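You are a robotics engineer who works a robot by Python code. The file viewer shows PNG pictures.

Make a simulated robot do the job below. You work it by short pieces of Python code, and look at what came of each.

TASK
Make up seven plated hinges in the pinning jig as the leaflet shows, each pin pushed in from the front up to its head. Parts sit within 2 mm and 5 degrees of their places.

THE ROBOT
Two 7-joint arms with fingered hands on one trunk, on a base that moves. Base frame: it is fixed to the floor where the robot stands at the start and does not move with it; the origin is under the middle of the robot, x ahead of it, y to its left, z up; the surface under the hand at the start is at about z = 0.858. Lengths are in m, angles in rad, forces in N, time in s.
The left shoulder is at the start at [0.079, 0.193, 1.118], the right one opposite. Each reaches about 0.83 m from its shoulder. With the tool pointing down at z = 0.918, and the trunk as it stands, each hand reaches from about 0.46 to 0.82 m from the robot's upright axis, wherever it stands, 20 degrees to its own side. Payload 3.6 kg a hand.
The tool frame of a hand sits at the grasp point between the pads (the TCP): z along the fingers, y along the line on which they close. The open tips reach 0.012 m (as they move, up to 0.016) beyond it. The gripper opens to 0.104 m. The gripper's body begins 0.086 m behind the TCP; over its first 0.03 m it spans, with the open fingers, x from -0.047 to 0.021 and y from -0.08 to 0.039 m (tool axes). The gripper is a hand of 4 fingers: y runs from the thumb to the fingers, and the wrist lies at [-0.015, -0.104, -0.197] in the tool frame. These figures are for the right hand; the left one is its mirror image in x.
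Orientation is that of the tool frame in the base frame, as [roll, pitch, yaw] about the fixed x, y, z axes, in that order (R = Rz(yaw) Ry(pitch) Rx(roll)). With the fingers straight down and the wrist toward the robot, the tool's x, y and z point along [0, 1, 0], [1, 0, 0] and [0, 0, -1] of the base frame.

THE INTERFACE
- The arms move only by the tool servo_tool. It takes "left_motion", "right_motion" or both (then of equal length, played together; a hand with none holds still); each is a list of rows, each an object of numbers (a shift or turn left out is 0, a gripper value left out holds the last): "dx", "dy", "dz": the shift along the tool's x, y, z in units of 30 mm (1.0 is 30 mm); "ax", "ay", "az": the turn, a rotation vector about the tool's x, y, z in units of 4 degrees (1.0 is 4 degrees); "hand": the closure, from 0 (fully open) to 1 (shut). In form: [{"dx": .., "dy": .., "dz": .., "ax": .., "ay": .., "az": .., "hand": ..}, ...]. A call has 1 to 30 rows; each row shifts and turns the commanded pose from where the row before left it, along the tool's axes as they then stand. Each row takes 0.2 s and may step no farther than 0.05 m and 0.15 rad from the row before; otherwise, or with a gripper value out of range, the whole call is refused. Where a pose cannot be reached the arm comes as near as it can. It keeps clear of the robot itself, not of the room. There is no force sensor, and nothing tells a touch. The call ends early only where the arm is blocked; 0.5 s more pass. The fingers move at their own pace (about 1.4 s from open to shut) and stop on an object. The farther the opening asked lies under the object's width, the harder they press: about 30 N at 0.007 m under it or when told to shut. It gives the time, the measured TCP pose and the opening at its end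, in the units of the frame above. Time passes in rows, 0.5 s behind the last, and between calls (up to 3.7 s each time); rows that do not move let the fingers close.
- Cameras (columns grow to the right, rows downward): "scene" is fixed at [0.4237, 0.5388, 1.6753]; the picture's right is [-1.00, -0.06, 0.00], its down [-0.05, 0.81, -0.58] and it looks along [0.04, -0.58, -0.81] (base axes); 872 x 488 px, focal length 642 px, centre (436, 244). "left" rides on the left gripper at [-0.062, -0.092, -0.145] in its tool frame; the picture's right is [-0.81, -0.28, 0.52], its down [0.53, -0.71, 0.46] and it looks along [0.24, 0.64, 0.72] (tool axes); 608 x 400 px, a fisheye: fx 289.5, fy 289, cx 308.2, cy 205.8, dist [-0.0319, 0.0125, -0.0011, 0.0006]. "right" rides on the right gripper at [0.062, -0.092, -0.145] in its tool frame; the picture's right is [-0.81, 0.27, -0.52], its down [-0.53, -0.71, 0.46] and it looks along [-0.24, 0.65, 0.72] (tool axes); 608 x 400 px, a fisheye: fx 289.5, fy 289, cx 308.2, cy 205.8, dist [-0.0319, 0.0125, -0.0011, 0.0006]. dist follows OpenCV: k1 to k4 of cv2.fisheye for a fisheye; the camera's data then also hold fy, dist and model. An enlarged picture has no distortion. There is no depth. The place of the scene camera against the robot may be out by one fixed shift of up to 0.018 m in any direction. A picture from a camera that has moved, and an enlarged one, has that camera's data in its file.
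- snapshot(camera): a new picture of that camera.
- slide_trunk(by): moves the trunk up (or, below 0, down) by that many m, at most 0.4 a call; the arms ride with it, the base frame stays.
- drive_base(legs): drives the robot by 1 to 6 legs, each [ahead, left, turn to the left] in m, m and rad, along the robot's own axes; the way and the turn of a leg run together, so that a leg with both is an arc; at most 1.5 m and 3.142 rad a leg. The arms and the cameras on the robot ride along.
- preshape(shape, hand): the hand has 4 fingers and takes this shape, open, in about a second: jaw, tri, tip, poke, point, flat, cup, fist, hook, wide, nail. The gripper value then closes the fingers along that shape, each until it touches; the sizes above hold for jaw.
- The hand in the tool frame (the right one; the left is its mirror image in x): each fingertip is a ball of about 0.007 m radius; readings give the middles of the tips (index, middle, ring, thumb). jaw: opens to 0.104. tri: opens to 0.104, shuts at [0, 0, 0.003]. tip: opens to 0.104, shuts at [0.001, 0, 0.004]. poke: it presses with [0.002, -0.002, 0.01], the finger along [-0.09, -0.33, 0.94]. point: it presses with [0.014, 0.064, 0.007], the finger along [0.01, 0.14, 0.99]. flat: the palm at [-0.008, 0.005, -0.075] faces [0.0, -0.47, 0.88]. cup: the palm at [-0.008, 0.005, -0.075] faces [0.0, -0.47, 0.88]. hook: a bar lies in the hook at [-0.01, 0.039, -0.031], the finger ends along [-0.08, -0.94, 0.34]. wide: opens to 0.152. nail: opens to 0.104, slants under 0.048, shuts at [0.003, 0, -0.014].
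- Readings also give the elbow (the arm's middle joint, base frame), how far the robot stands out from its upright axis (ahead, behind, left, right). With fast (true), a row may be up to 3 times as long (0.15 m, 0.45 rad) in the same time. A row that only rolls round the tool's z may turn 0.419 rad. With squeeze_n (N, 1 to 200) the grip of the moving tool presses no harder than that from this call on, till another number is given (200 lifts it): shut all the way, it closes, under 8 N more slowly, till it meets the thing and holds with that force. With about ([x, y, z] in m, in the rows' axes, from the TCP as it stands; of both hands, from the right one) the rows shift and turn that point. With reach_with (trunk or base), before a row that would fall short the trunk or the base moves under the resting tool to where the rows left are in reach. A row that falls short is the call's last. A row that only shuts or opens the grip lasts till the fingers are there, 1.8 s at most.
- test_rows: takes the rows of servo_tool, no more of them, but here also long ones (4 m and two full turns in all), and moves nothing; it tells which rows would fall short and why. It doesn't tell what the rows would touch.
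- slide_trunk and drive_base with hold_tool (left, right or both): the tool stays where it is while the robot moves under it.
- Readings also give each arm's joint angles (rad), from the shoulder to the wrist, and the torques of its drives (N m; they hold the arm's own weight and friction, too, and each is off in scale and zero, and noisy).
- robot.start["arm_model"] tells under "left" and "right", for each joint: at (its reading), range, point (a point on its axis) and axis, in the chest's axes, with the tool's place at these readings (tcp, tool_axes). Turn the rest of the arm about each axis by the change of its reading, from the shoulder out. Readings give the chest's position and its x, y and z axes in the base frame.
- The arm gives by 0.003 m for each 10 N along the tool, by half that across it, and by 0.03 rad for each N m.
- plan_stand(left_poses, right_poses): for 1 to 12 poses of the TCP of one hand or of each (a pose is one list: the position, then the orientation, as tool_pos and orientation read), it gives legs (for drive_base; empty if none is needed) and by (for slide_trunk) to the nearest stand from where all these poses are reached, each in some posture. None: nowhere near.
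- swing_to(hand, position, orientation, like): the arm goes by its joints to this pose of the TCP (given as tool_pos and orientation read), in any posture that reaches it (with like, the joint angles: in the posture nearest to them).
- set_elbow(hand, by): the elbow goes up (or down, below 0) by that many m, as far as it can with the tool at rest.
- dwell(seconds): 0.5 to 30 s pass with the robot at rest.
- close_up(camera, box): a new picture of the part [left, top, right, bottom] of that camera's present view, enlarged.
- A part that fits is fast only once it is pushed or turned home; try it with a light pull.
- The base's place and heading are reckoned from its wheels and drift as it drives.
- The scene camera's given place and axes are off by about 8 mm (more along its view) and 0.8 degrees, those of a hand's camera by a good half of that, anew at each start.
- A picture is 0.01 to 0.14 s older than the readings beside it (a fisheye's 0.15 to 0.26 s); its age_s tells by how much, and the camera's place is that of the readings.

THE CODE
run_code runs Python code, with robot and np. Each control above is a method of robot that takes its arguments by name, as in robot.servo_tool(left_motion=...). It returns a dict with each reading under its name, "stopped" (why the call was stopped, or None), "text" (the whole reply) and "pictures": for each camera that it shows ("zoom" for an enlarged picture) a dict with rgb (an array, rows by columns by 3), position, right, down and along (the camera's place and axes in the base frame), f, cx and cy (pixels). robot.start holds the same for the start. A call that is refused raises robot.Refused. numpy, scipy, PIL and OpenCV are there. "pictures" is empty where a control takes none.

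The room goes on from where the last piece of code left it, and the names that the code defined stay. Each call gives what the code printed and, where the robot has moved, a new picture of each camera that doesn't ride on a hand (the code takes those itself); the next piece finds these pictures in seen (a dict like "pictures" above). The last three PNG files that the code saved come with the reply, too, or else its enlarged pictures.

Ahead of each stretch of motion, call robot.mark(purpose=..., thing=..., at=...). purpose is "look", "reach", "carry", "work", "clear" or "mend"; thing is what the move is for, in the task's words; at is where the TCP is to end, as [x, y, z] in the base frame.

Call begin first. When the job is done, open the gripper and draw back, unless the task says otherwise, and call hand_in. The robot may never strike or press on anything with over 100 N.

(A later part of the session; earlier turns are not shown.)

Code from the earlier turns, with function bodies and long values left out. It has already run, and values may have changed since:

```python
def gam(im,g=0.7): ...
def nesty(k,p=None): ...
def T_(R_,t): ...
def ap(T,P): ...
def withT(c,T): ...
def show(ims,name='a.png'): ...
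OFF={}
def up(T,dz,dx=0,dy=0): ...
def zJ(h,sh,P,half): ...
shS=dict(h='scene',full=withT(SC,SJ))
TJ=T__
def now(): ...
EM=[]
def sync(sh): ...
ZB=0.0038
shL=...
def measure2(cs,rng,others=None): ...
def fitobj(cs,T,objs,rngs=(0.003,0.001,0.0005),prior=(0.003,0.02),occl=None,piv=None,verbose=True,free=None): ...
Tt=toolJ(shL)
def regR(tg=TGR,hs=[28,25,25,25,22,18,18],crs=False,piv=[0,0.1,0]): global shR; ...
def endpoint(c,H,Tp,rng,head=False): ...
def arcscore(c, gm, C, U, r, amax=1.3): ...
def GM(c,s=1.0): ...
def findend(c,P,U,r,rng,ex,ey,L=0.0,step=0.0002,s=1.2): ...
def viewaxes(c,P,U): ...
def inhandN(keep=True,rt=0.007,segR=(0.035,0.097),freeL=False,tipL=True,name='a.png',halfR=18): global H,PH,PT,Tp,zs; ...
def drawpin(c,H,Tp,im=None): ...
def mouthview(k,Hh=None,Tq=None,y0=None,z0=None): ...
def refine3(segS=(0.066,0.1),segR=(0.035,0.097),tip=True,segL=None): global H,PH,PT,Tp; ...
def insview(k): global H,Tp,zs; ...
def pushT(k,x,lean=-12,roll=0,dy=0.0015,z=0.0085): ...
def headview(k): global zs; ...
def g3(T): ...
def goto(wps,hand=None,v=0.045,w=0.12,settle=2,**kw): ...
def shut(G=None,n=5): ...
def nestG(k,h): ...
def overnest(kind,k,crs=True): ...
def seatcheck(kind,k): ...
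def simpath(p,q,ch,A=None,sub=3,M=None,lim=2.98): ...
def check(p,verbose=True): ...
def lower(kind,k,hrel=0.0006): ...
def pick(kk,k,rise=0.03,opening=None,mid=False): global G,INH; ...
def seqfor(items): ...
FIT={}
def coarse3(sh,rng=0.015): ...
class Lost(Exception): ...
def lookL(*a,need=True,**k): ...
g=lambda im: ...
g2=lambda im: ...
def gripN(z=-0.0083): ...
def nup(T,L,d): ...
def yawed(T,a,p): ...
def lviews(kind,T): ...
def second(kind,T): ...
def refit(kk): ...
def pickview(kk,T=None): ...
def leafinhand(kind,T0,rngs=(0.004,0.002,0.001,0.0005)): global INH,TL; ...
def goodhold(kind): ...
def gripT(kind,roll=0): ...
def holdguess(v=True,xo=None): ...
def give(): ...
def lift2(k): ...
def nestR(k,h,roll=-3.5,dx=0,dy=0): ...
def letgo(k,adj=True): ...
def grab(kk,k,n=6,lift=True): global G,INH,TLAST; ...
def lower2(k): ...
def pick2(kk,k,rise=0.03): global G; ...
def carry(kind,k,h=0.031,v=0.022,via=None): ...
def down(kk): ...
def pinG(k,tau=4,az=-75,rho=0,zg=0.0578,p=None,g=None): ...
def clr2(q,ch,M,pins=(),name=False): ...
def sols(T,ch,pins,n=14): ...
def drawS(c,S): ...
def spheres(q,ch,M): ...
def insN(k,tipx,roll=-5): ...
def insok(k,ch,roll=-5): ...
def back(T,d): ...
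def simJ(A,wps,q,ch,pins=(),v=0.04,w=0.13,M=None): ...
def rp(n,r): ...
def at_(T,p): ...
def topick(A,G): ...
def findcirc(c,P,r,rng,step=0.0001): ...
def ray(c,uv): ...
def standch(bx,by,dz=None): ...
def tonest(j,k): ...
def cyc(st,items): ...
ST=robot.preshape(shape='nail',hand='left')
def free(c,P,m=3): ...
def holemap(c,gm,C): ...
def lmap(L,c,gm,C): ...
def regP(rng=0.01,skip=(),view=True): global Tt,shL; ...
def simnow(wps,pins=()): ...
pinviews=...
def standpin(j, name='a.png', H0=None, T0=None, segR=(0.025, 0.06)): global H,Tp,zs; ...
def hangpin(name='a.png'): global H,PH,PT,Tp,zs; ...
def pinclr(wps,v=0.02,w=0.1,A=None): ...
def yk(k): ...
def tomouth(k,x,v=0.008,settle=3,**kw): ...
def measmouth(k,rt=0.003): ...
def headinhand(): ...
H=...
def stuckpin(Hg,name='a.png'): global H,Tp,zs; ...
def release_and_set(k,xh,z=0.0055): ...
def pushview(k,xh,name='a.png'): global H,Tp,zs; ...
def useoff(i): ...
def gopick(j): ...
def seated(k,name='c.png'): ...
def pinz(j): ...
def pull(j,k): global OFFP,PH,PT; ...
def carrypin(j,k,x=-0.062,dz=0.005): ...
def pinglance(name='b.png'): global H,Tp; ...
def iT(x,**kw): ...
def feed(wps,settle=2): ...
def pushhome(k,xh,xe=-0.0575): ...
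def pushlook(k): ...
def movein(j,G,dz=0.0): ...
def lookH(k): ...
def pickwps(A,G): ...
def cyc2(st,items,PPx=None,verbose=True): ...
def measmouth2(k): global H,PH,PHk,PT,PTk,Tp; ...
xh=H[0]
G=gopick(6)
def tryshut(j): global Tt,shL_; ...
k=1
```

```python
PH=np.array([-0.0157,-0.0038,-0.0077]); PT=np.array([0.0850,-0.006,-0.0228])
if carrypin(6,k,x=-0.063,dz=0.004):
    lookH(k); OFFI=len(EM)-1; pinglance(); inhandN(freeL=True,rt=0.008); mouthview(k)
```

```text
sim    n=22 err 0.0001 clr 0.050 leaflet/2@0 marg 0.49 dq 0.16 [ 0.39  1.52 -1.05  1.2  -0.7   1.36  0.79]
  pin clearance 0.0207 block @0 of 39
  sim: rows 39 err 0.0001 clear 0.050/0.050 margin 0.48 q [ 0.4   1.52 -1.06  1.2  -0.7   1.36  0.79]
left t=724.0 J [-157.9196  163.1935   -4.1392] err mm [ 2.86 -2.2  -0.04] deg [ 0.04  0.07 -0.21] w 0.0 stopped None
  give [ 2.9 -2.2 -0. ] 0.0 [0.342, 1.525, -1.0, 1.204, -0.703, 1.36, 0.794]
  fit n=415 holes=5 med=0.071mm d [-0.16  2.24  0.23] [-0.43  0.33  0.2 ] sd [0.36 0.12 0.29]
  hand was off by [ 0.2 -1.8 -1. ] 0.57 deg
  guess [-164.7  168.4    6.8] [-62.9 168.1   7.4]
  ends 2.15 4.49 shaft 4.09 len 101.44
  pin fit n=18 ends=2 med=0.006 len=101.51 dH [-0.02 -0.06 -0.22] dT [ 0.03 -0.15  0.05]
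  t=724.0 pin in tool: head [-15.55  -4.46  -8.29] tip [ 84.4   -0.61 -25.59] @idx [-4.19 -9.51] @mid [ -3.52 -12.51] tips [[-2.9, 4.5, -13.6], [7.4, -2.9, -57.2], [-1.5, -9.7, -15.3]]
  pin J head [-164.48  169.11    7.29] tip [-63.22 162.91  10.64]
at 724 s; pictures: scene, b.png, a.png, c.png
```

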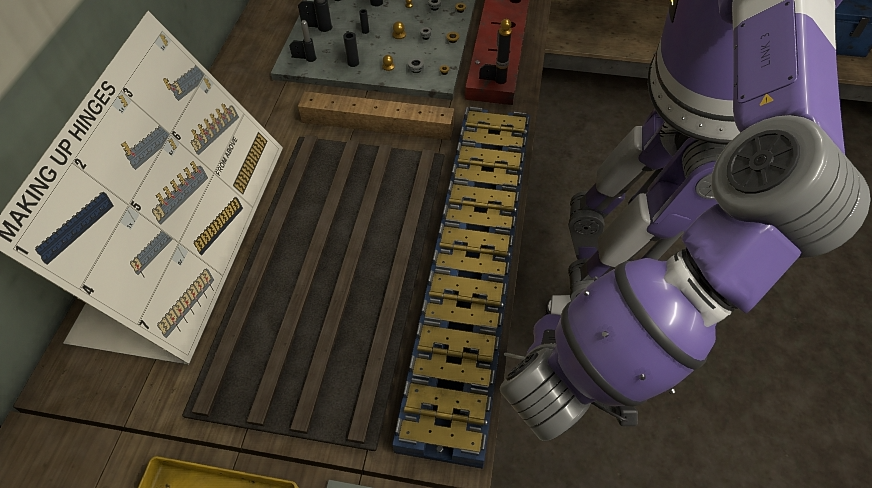

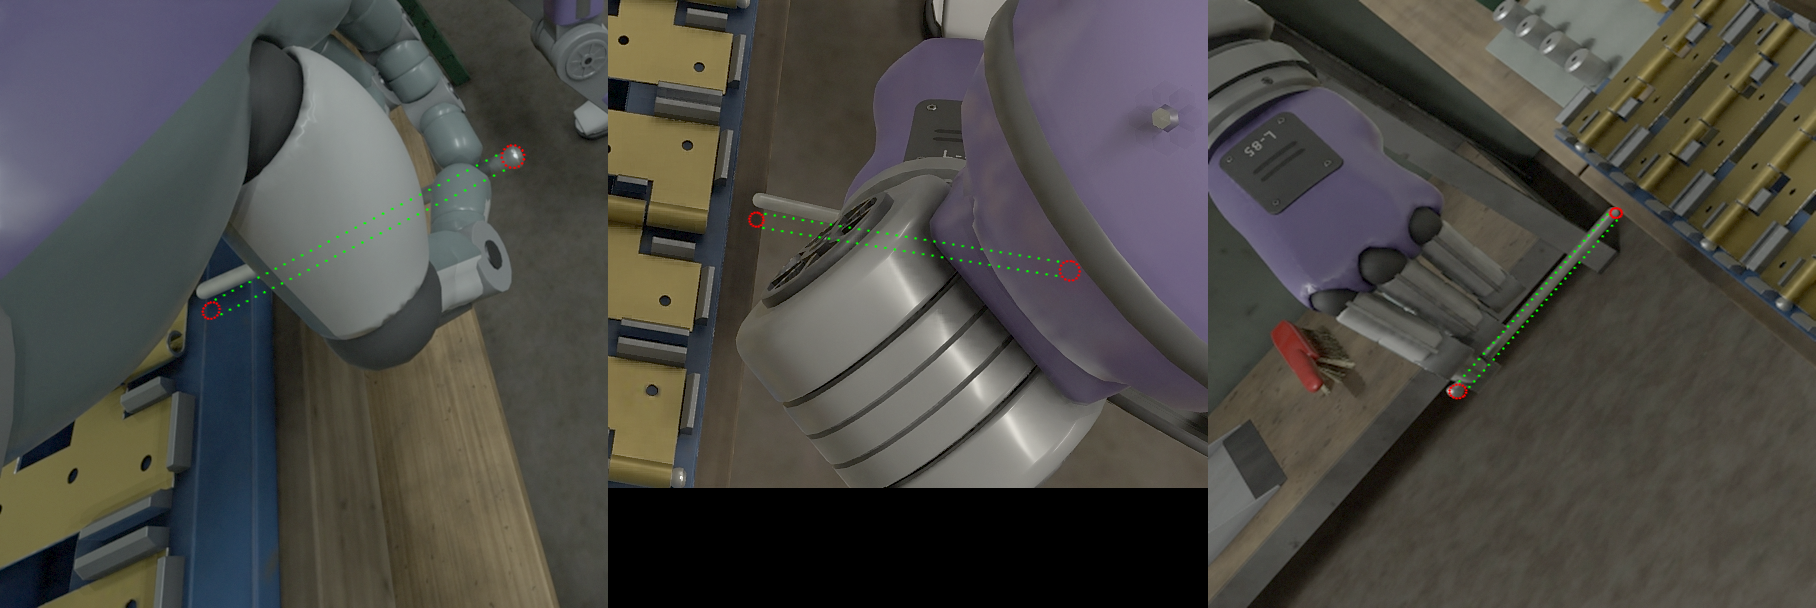

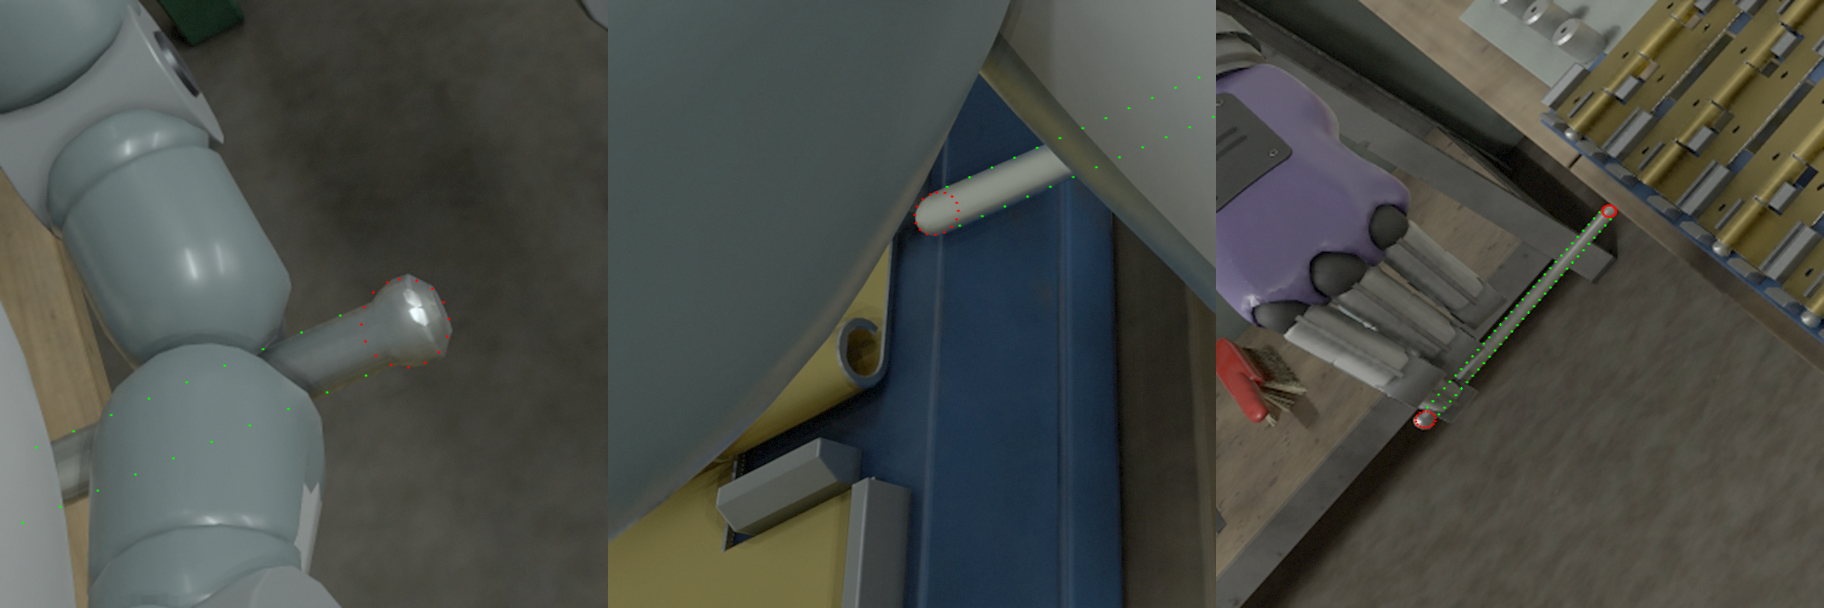

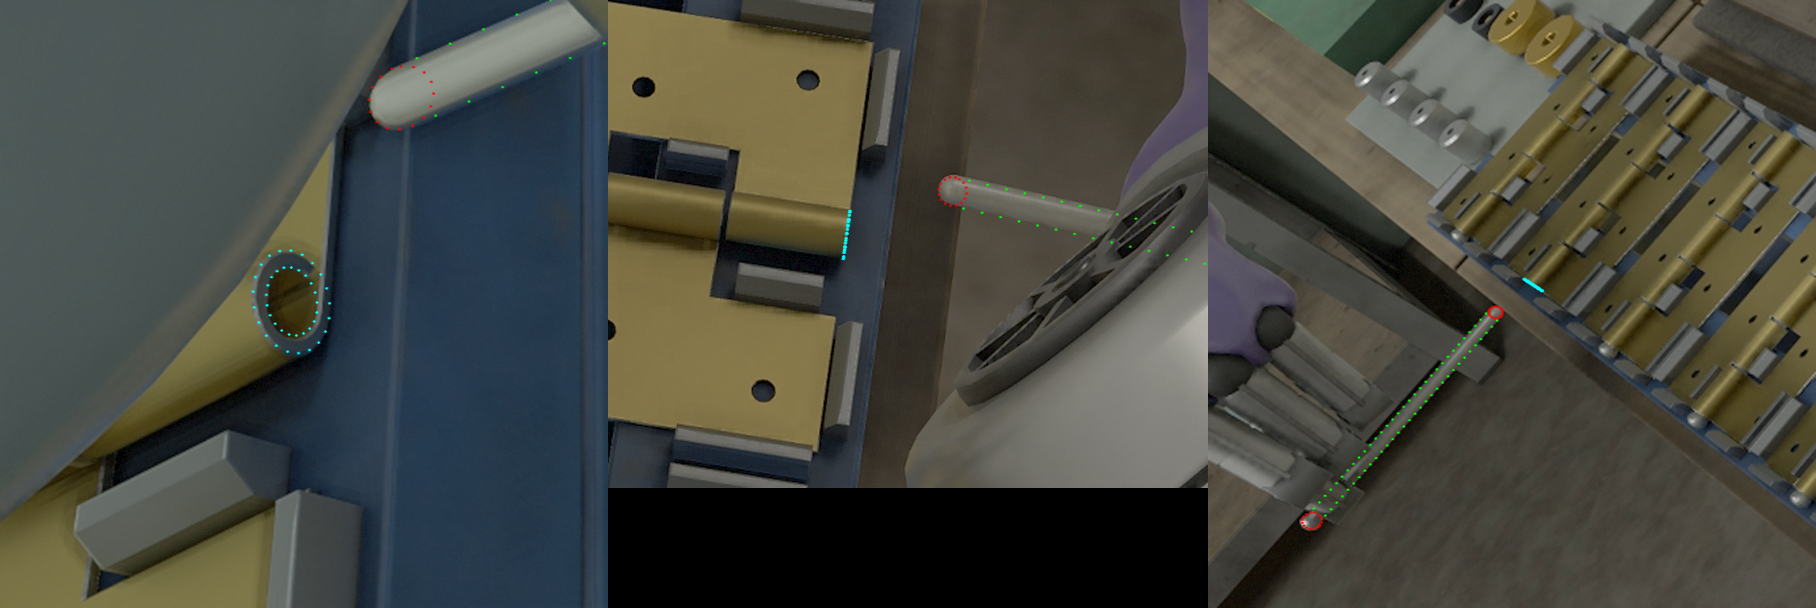

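```python
PHk,PTk=PH.copy(),PT.copy()
r=simnow([iT(-0.053),iT(0.021)])
goto([(iT(-0.059,dz=0.0003),0.008),(iT(-0.0532,dz=0.0),0.004)],w=0.04,settle=3); print('  give',np.round(give()*1000,1)); measmouth2(k)
```

```text
sim    n=4 err 0.0001 clr 0.001 jig/7@3 marg 0.41 dq 0.13 [ 0.64  1.25 -0.92  0.88 -0.98  1.6   0.99]
  sim: rows 5 err 0.0000 clear 0.127/0.127 margin 0.61 q [ 0.37  1.47 -0.98  1.13 -0.73  1.4   0.87]
left t=725.7 J [-149.3776  166.6436   -9.7481] err mm [ 1.89 -0.67 -1.6 ] deg [-0.22  0.03 -0.32] w 0.0 stopped None
  give [ 1.9 -0.7 -1.6]
  fit n=344 holes=4 med=0.075mm d [0.97 0.29 0.14] [0.47 0.12 0.29] sd [0.44 0.14 0.4 ]
  hand was off by [-1.   0.2 -0.3] 0.56 deg
  ends 2.02 4.25 shaft 3.65 len 101.07
  pin fit n=18 ends=2 med=0.030 len=101.23 dH [ 0.05 -0.14  0.1 ] dT [ 0.21 -0.1  -0.01]
  t=725.7 pin in tool: head [-15.65  -4.79  -8.79] tip [ 84.05  -0.69 -25.82] @idx [ -4.5  -10.01] @mid [ -3.79 -12.96] tips [[-2.9, 4.5, -13.6], [7.4, -2.9, -57.2], [-1.5, -9.7, -15.3]]
  pin J head [-155.71  170.98    3.88] tip [-54.49 170.2    3.89]
  tip off (y,z) mm [-0.03  0.09] head off [0.74 0.08] by hand [-54.18  -0.14  -0.19]
at 726 s; pictures: scene, a.png, c.png
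```

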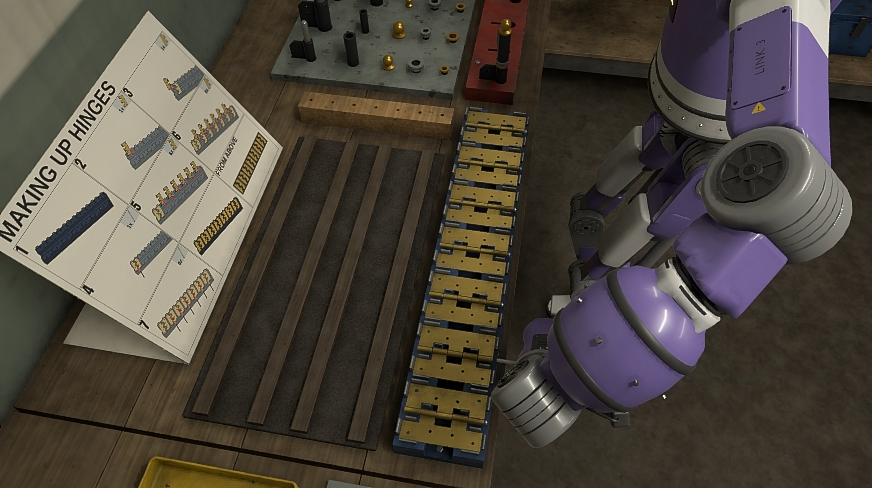

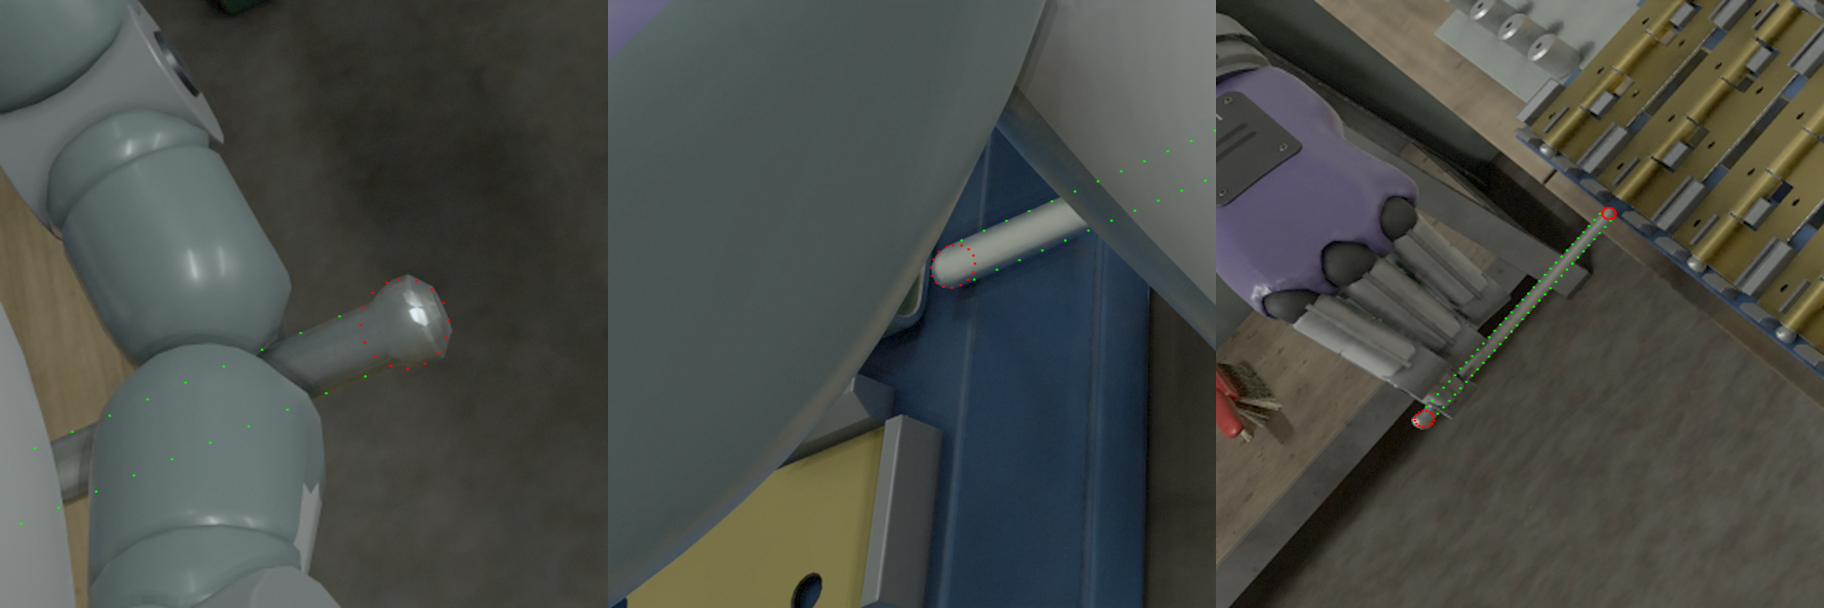

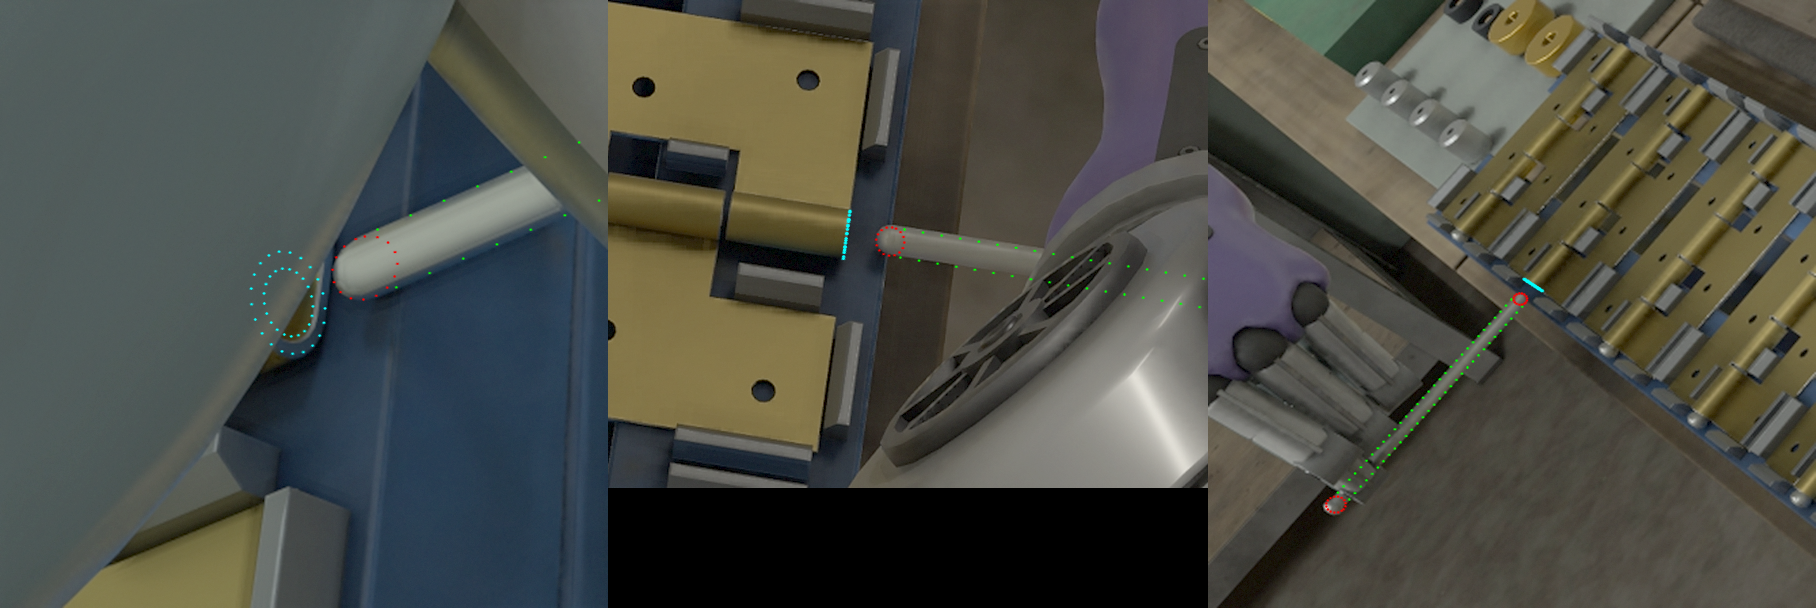

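```python
PHk,PTk=PH.copy(),PT.copy()
robot.mark(purpose='work',thing='pin',at=ap(TJ,iT(0.017)[:3,3]).tolist())
feed([(iT(-0.038,dz=-0.0001),0.004)])
```

```text
sim: rows 6 err 0.0000 clear 0.123/0.123 margin 0.58 q [ 0.42  1.43 -0.96  1.1  -0.78  1.43  0.91]
left t=727.4 J [-133.0166  166.281    -8.378 ] err mm [ 1.72 -0.68  0.24] deg [-0.37  0.11 -0.25] w 0.0 stopped None
  give [ 1.7 -0.7  0.2] 0.0
  fit n=392 holes=5 med=0.059mm d [ 0.12 -0.48 -0.54] [ 0.33 -0.23 -0.16] sd [0.4  0.15 0.41]
  grip point [-126.2  170.5    4.6] off [0.3 0.8] tip by hand [-38.1 170.7   4.2]
  head [-139.7  170.3    4.1] off [0.1 0.3] tip x -37.9 gap 0.44 scores 2.1 5.4 in tool [-15.9  -4.7  -8.2]
at 727 s; pictures: scene, a.png
```

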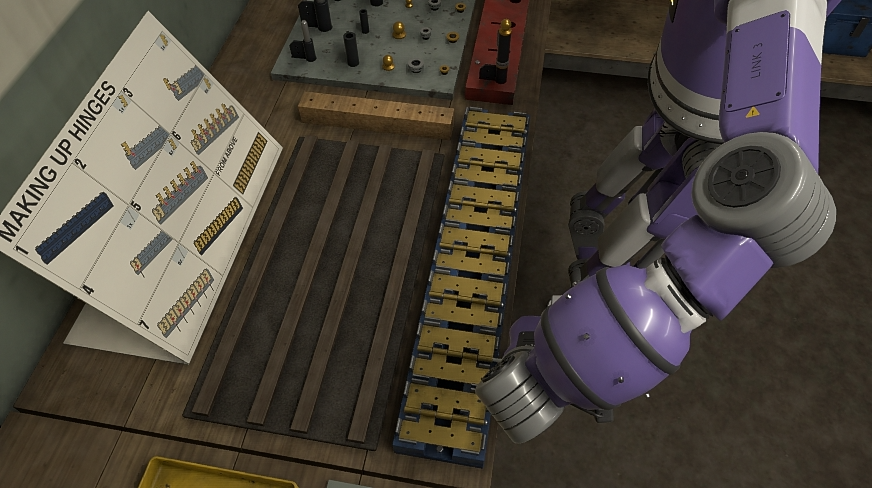

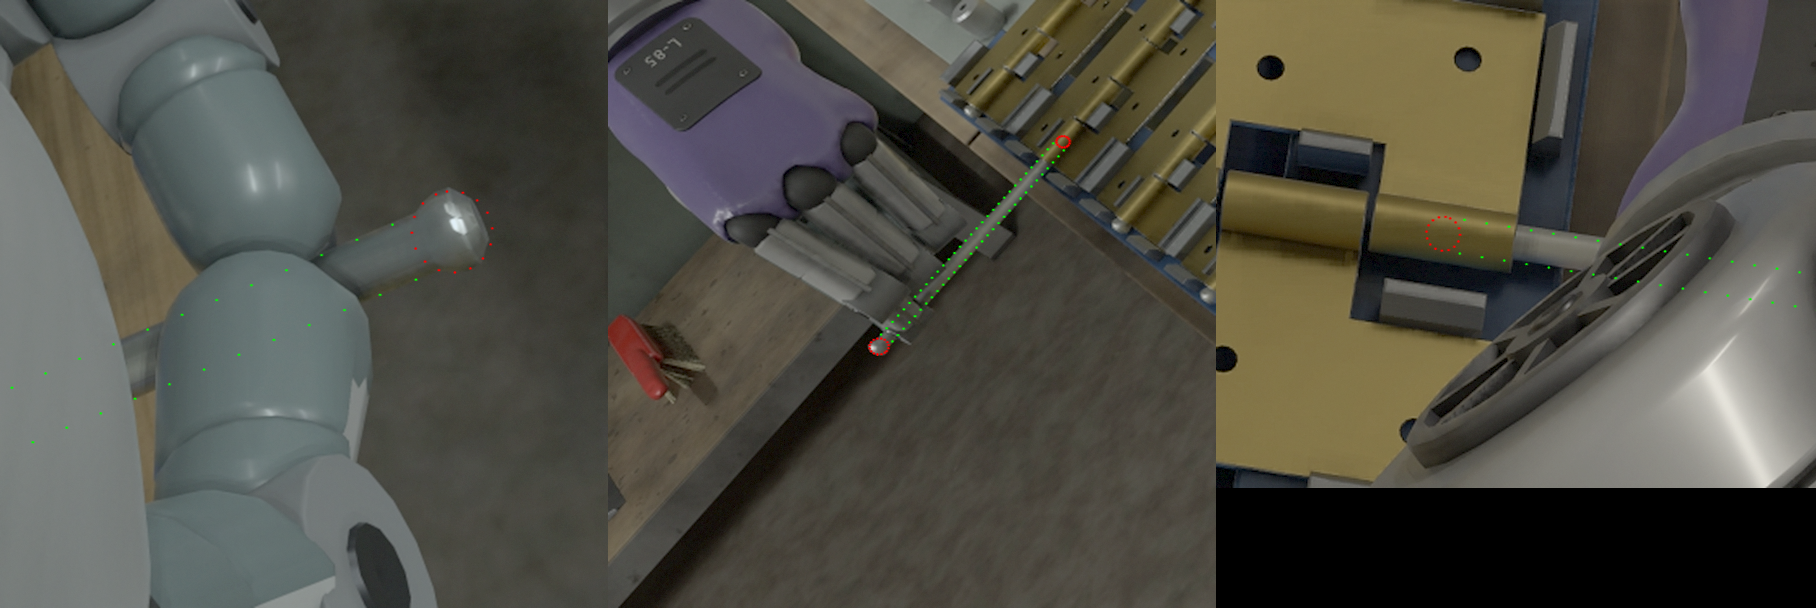

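```python
feed([(iT(-0.032,dz=0.0006,dy=0.0001),0.004),(iT(-0.001,dz=0.0006,dy=0.0),0.005)])
```

```text
sim: rows 10 err 0.0000 clear 0.123/0.123 margin 0.48 q [ 0.55  1.33 -0.93  0.99 -0.91  1.52  0.98]
left t=729.9 J [-95.525  166.0349 -10.2455] err mm [ 2.03 -1.14 -1.01] deg [-0.09 -0.08 -0.2 ] w 0.0 stopped None
  give [ 2.  -1.1 -1. ] 0.0
  fit n=421 holes=7 med=0.042mm d [ 2.88 -1.58 -1.1 ] [-0.54 -0.7  -0.12] sd [0.35 0.18 0.5 ]
  grip point [-91.9 171.6   6.1] off [1.4 2.3] tip by hand [ -3.8 171.8   5.1]
  head [-104.7  169.9    3.1] off [-0.3 -0.7] tip x -2.9 gap 0.09 scores 1.8 5.3 in tool [-14.8  -3.3  -5.6]
at 730 s; pictures: scene, a.png
```

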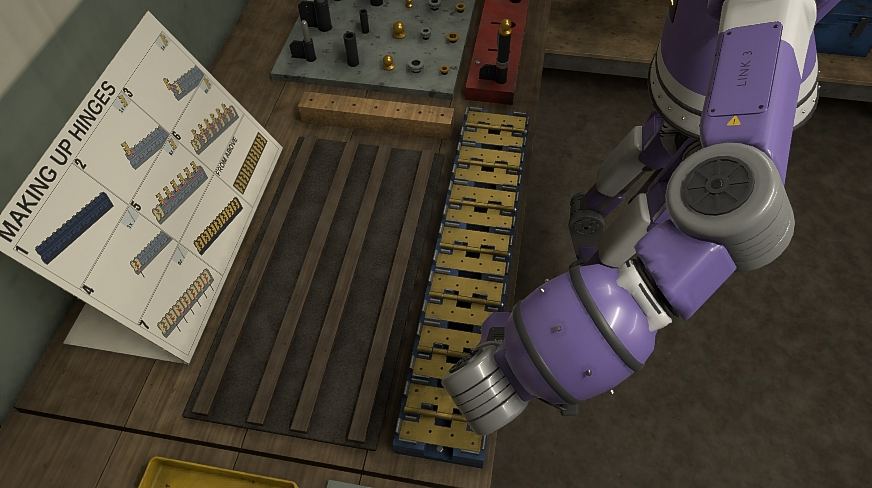

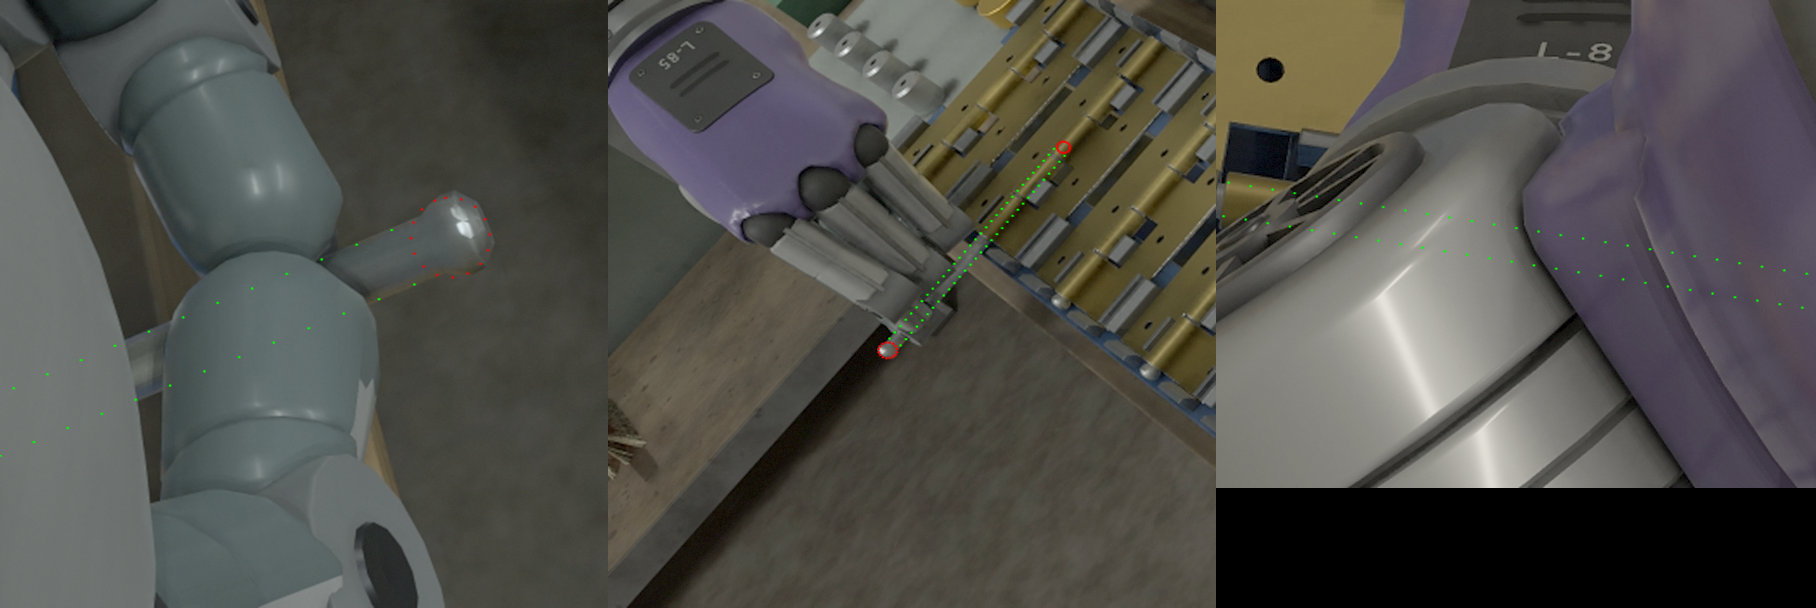

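```python
A0=now(); feed([(up(A0,0.0006,dx=0.005,dy=0.0002),0.003),(up(A0,0.0006,dx=0.021,dy=0.0002),0.005)])
```

```text
sim: rows 7 err 0.0000 clear 0.125/0.125 margin 0.44 q [ 0.63  1.27 -0.92  0.91 -0.97  1.57  1.  ]
left t=731.8 J [-74.8802 166.8918  -9.9808] err mm [ 1.74 -0.61 -1.38] deg [-0.04 -0.14 -0.21] w 0.0 stopped None
  give [ 1.7 -0.6 -1.4] 0.0
  fit n=484 holes=5 med=0.059mm d [-1.41  0.39  0.8 ] [-0.09  0.18 -0.08] sd [0.23 0.13 0.43]
  grip point [-69.5 171.4   5.9] off [1.2 2.1] tip by hand [ 18.6 171.7   5.1]
  head [-82.6 169.9   3.5] off [-0.3 -0.3] tip x 19.2 gap 0.07 scores 1.8 3.6 in tool [-15.2  -3.6  -6.3]
at 732 s; pictures: scene, a.png
```

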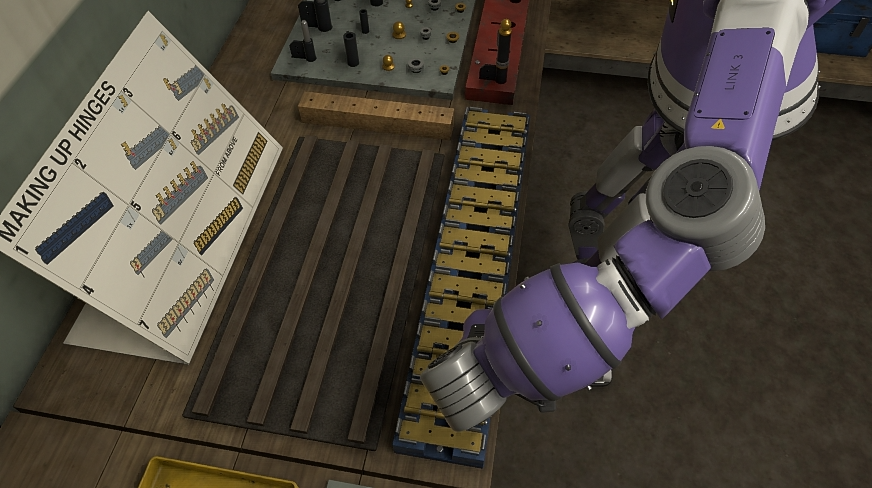

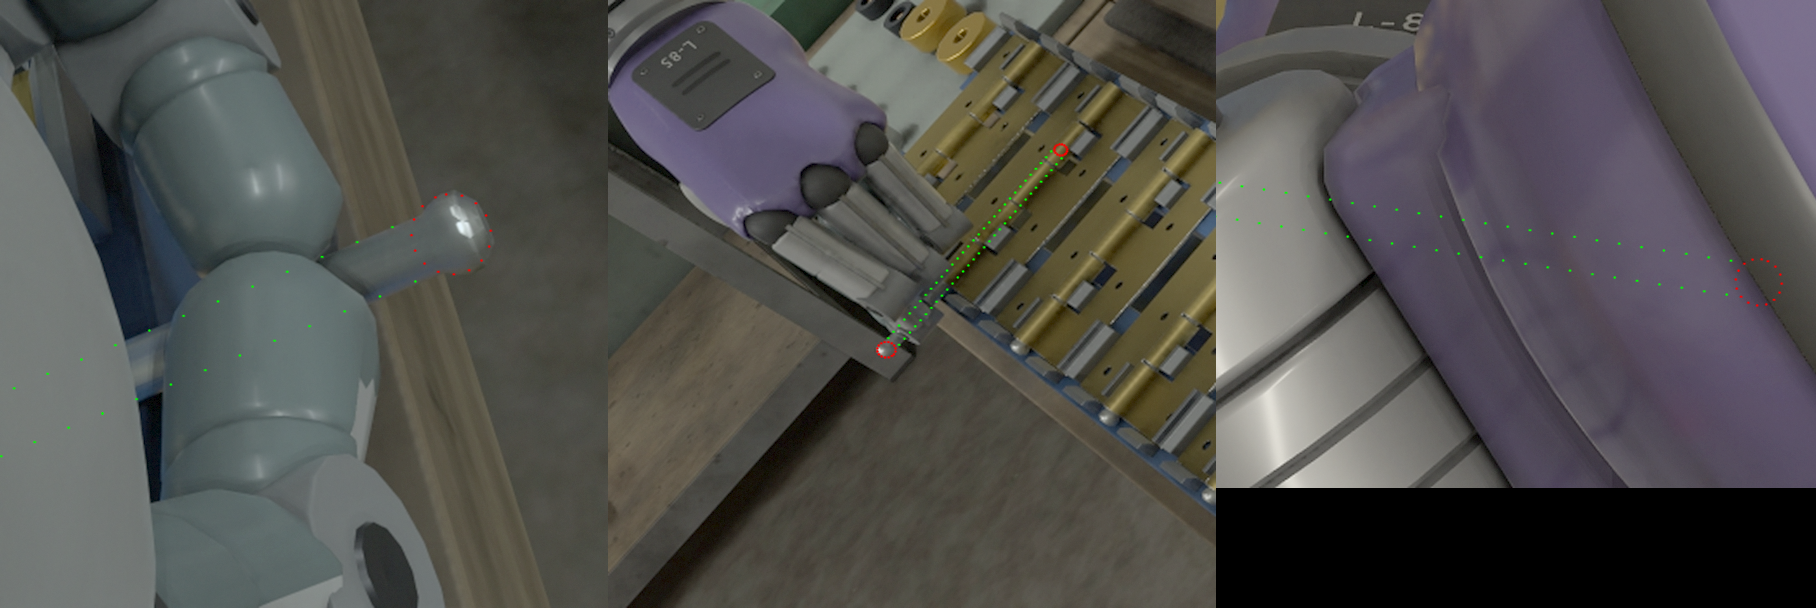

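```python
d=H-ap(Tt,PH); print(d*1000); OFF['left']=OFF['left']@T_(np.eye(3),-d)
xh=H[0]; release_and_set(k,xh,z=0.0065); lookH(k); pushview(k,xh,'b.png')
```

```text
[ 0.0887 -1.4197 -2.4306]
left t=733.2 J [-75.1783 166.8563 -10.0803] err mm [ 1.44 -0.61 -1.48] deg [-0.04 -0.14 -0.09] w 0.0172 stopped None
   sim    n=8 err 0.0002 clr 0.004 jig/7@0 marg 0.43 dq 0.15 [ 0.25  1.57 -0.97  1.21 -0.43  1.11  0.46]
  sim: rows 9 err 0.0002 clear 0.124/0.124 margin 0.43 q [ 0.26  1.57 -0.98  1.21 -0.43  1.11  0.46]
left t=735.5 J [-99.1378 187.8553  -7.7989] err mm [ 3.85 -1.41  0.1 ] deg [-0.19 -0.06 -0.08] w 0.0173 stopped None
  give [ 3.8 -1.4  0.1] 0.0173 [[-0.0028, 0.0162, -0.0143], [0.0089, -0.0044, -0.0471], [0.0249, -0.0071, -0.0566], [-0.0015, -0.0148, -0.0158]]
  fit n=499 holes=5 med=0.096mm d [ 0.3  -1.29 -2.49] [-0.25  0.3  -0.15] sd [0.25 0.08 0.21]
  fit n=500 holes=5 med=0.094mm d [ 0.3  -1.29 -2.49] [-0.25  0.31 -0.15] sd [0.26 0.08 0.21]
  coarse [6. 1. 3.]
  fit n=298 holes=0 med=0.072mm d [ 1.98 -1.65 -4.7 ] [ 0.12 -0.24  0.24] sd [0.65 0.22 0.46]
  retry
  coarse [10.  0.  0.]
  fit n=292 holes=0 med=0.069mm d [-1.65 -0.63 -1.59] [ 0.06 -0.03  0.13] sd [0.81 0.26 0.55]
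  retry
Traceback (most recent call last):
  File "code369", line 2, in <module>
    xh=H[0]; release_and_set(k,xh,z=0.0065); lookH(k); pushview(k,xh,'b.png')
                                             ~~~~~^^^
  File "code326", line 10, in lookH
    OFF['left']=o; del EM[n0:]; raise Lost('no')
                                ^^^^^^^^^^^^^^^^
Lost: no
at 736 s; pictures: scene, 4145_zoom.png, 4146_zoom.png, 4147_zoom.png
```

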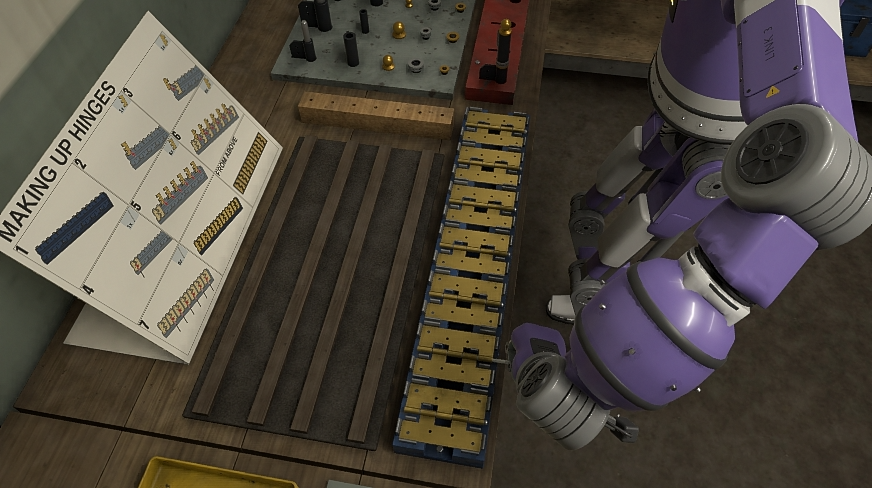

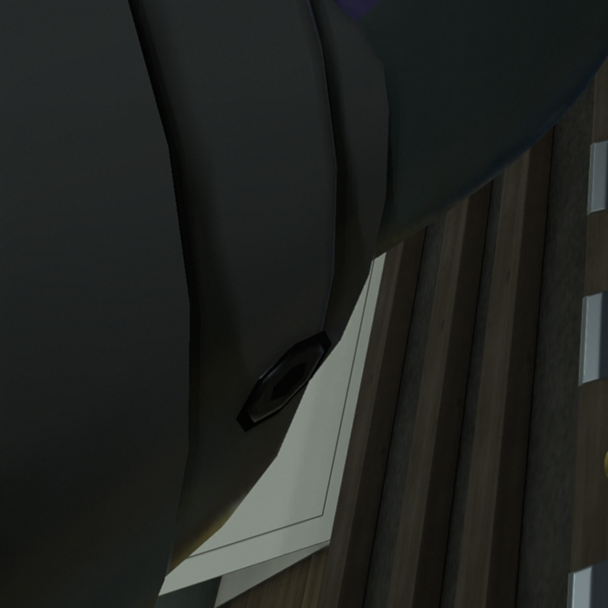

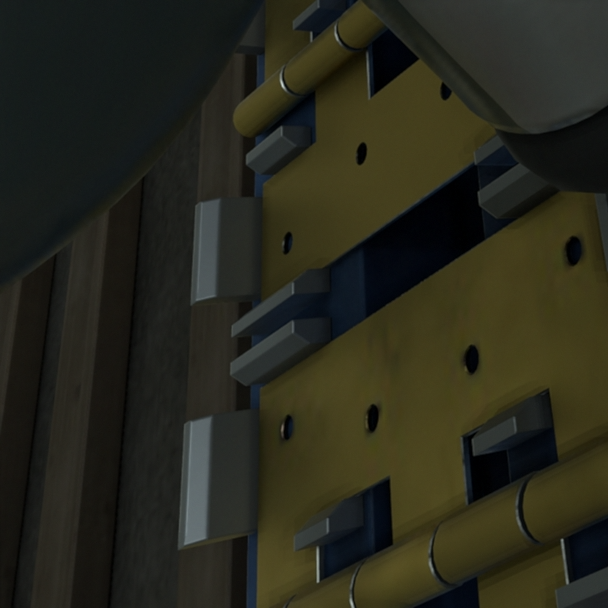

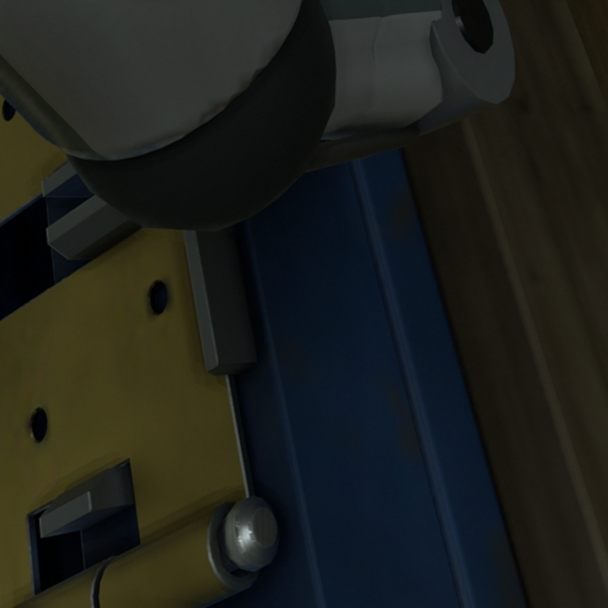

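```python
lookL(False,piv=[-0.03,nesty(k),0]); pushview(k,xh,'b.png')
z=zJ('left',shL,[-0.05,yk(0),ZB],16); z2=zJ('scene',shS,[-0.045,yk(0),ZB],14); z3=zJ('scene',shS,[-0.045,yk(3),ZB],14)
show([gam(z['rgb'],0.55),gam(z2['rgb'],0.7)[:,136:736],gam(z3['rgb'],0.7)[:,136:736]],'c.png')
```

```text
fit n=512 holes=5 med=0.094mm d [ 0.29 -1.28 -2.48] [-0.24  0.31 -0.14] sd [0.26 0.08 0.21]
  head right [-81.4 170.2   3.9] 2.6 left [-82.6 170.2   3. ] 2.0 index [-100.9  171.5    8.5] axis y 170.2
at 736 s; pictures: b.png, c.png
```

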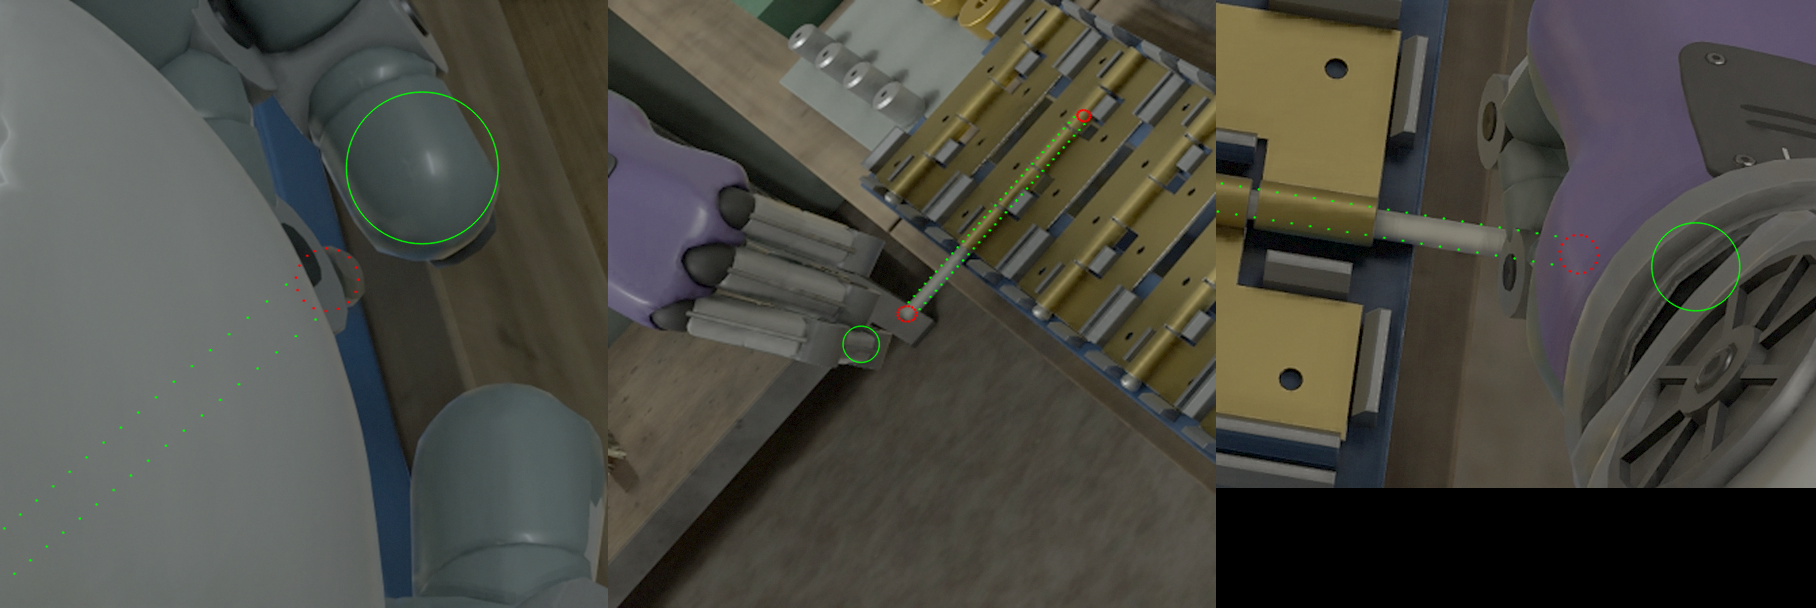

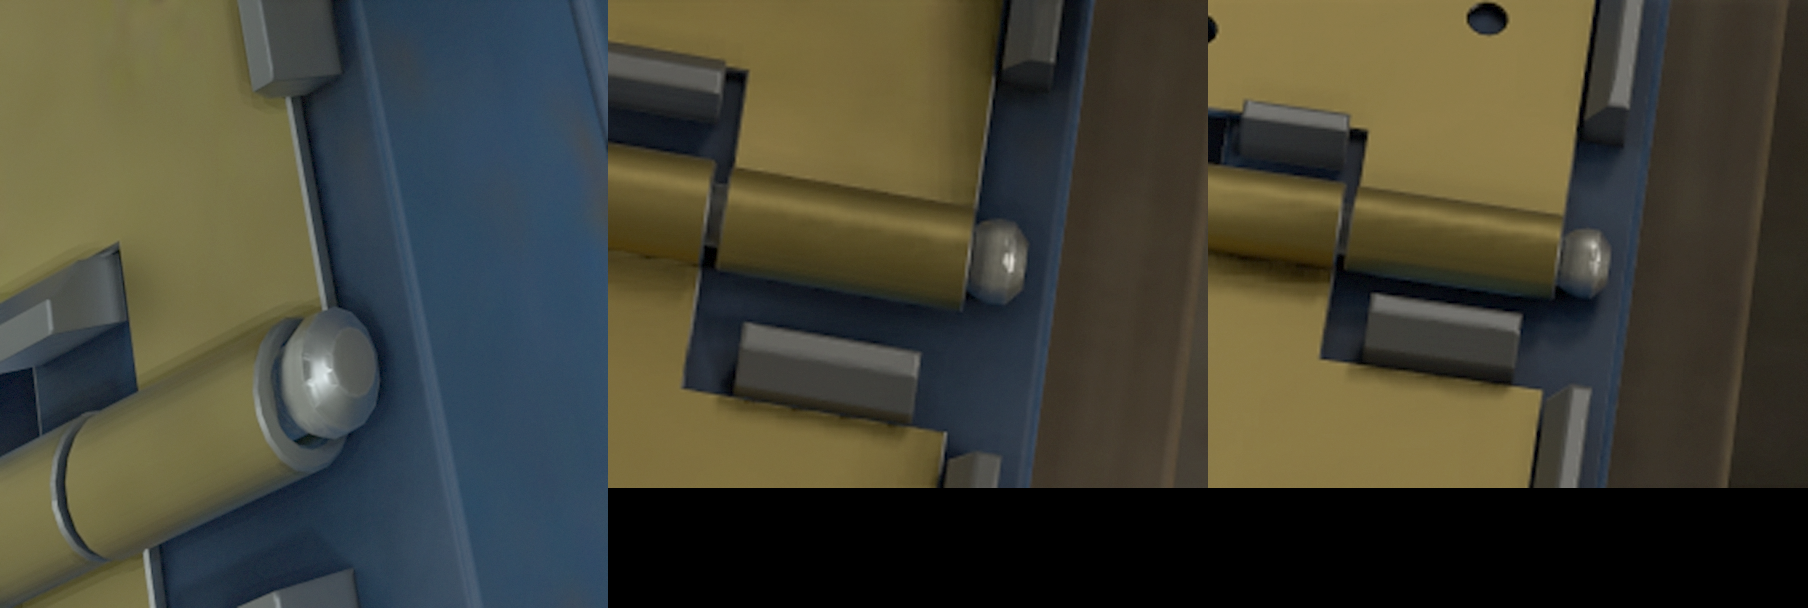

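```python
pushhome(k,xh,xe=-0.057)
```

```text
sim: rows 12 err 0.0000 clear 0.140/0.140 margin 0.79 q [ 0.39  1.45 -0.89  1.1  -0.65  1.22  0.63]
left t=738.6 J [-61.8131 186.481   -9.4681] err mm [-2.69 -1.05 -1.07] deg [-0.07  0.36 -0.55] w 0.0165 stopped None
  give [-2.7 -1.  -1.1] [-0.003, 0.0151, -0.0133]
at 739 s; pictures: scene, a.png
```

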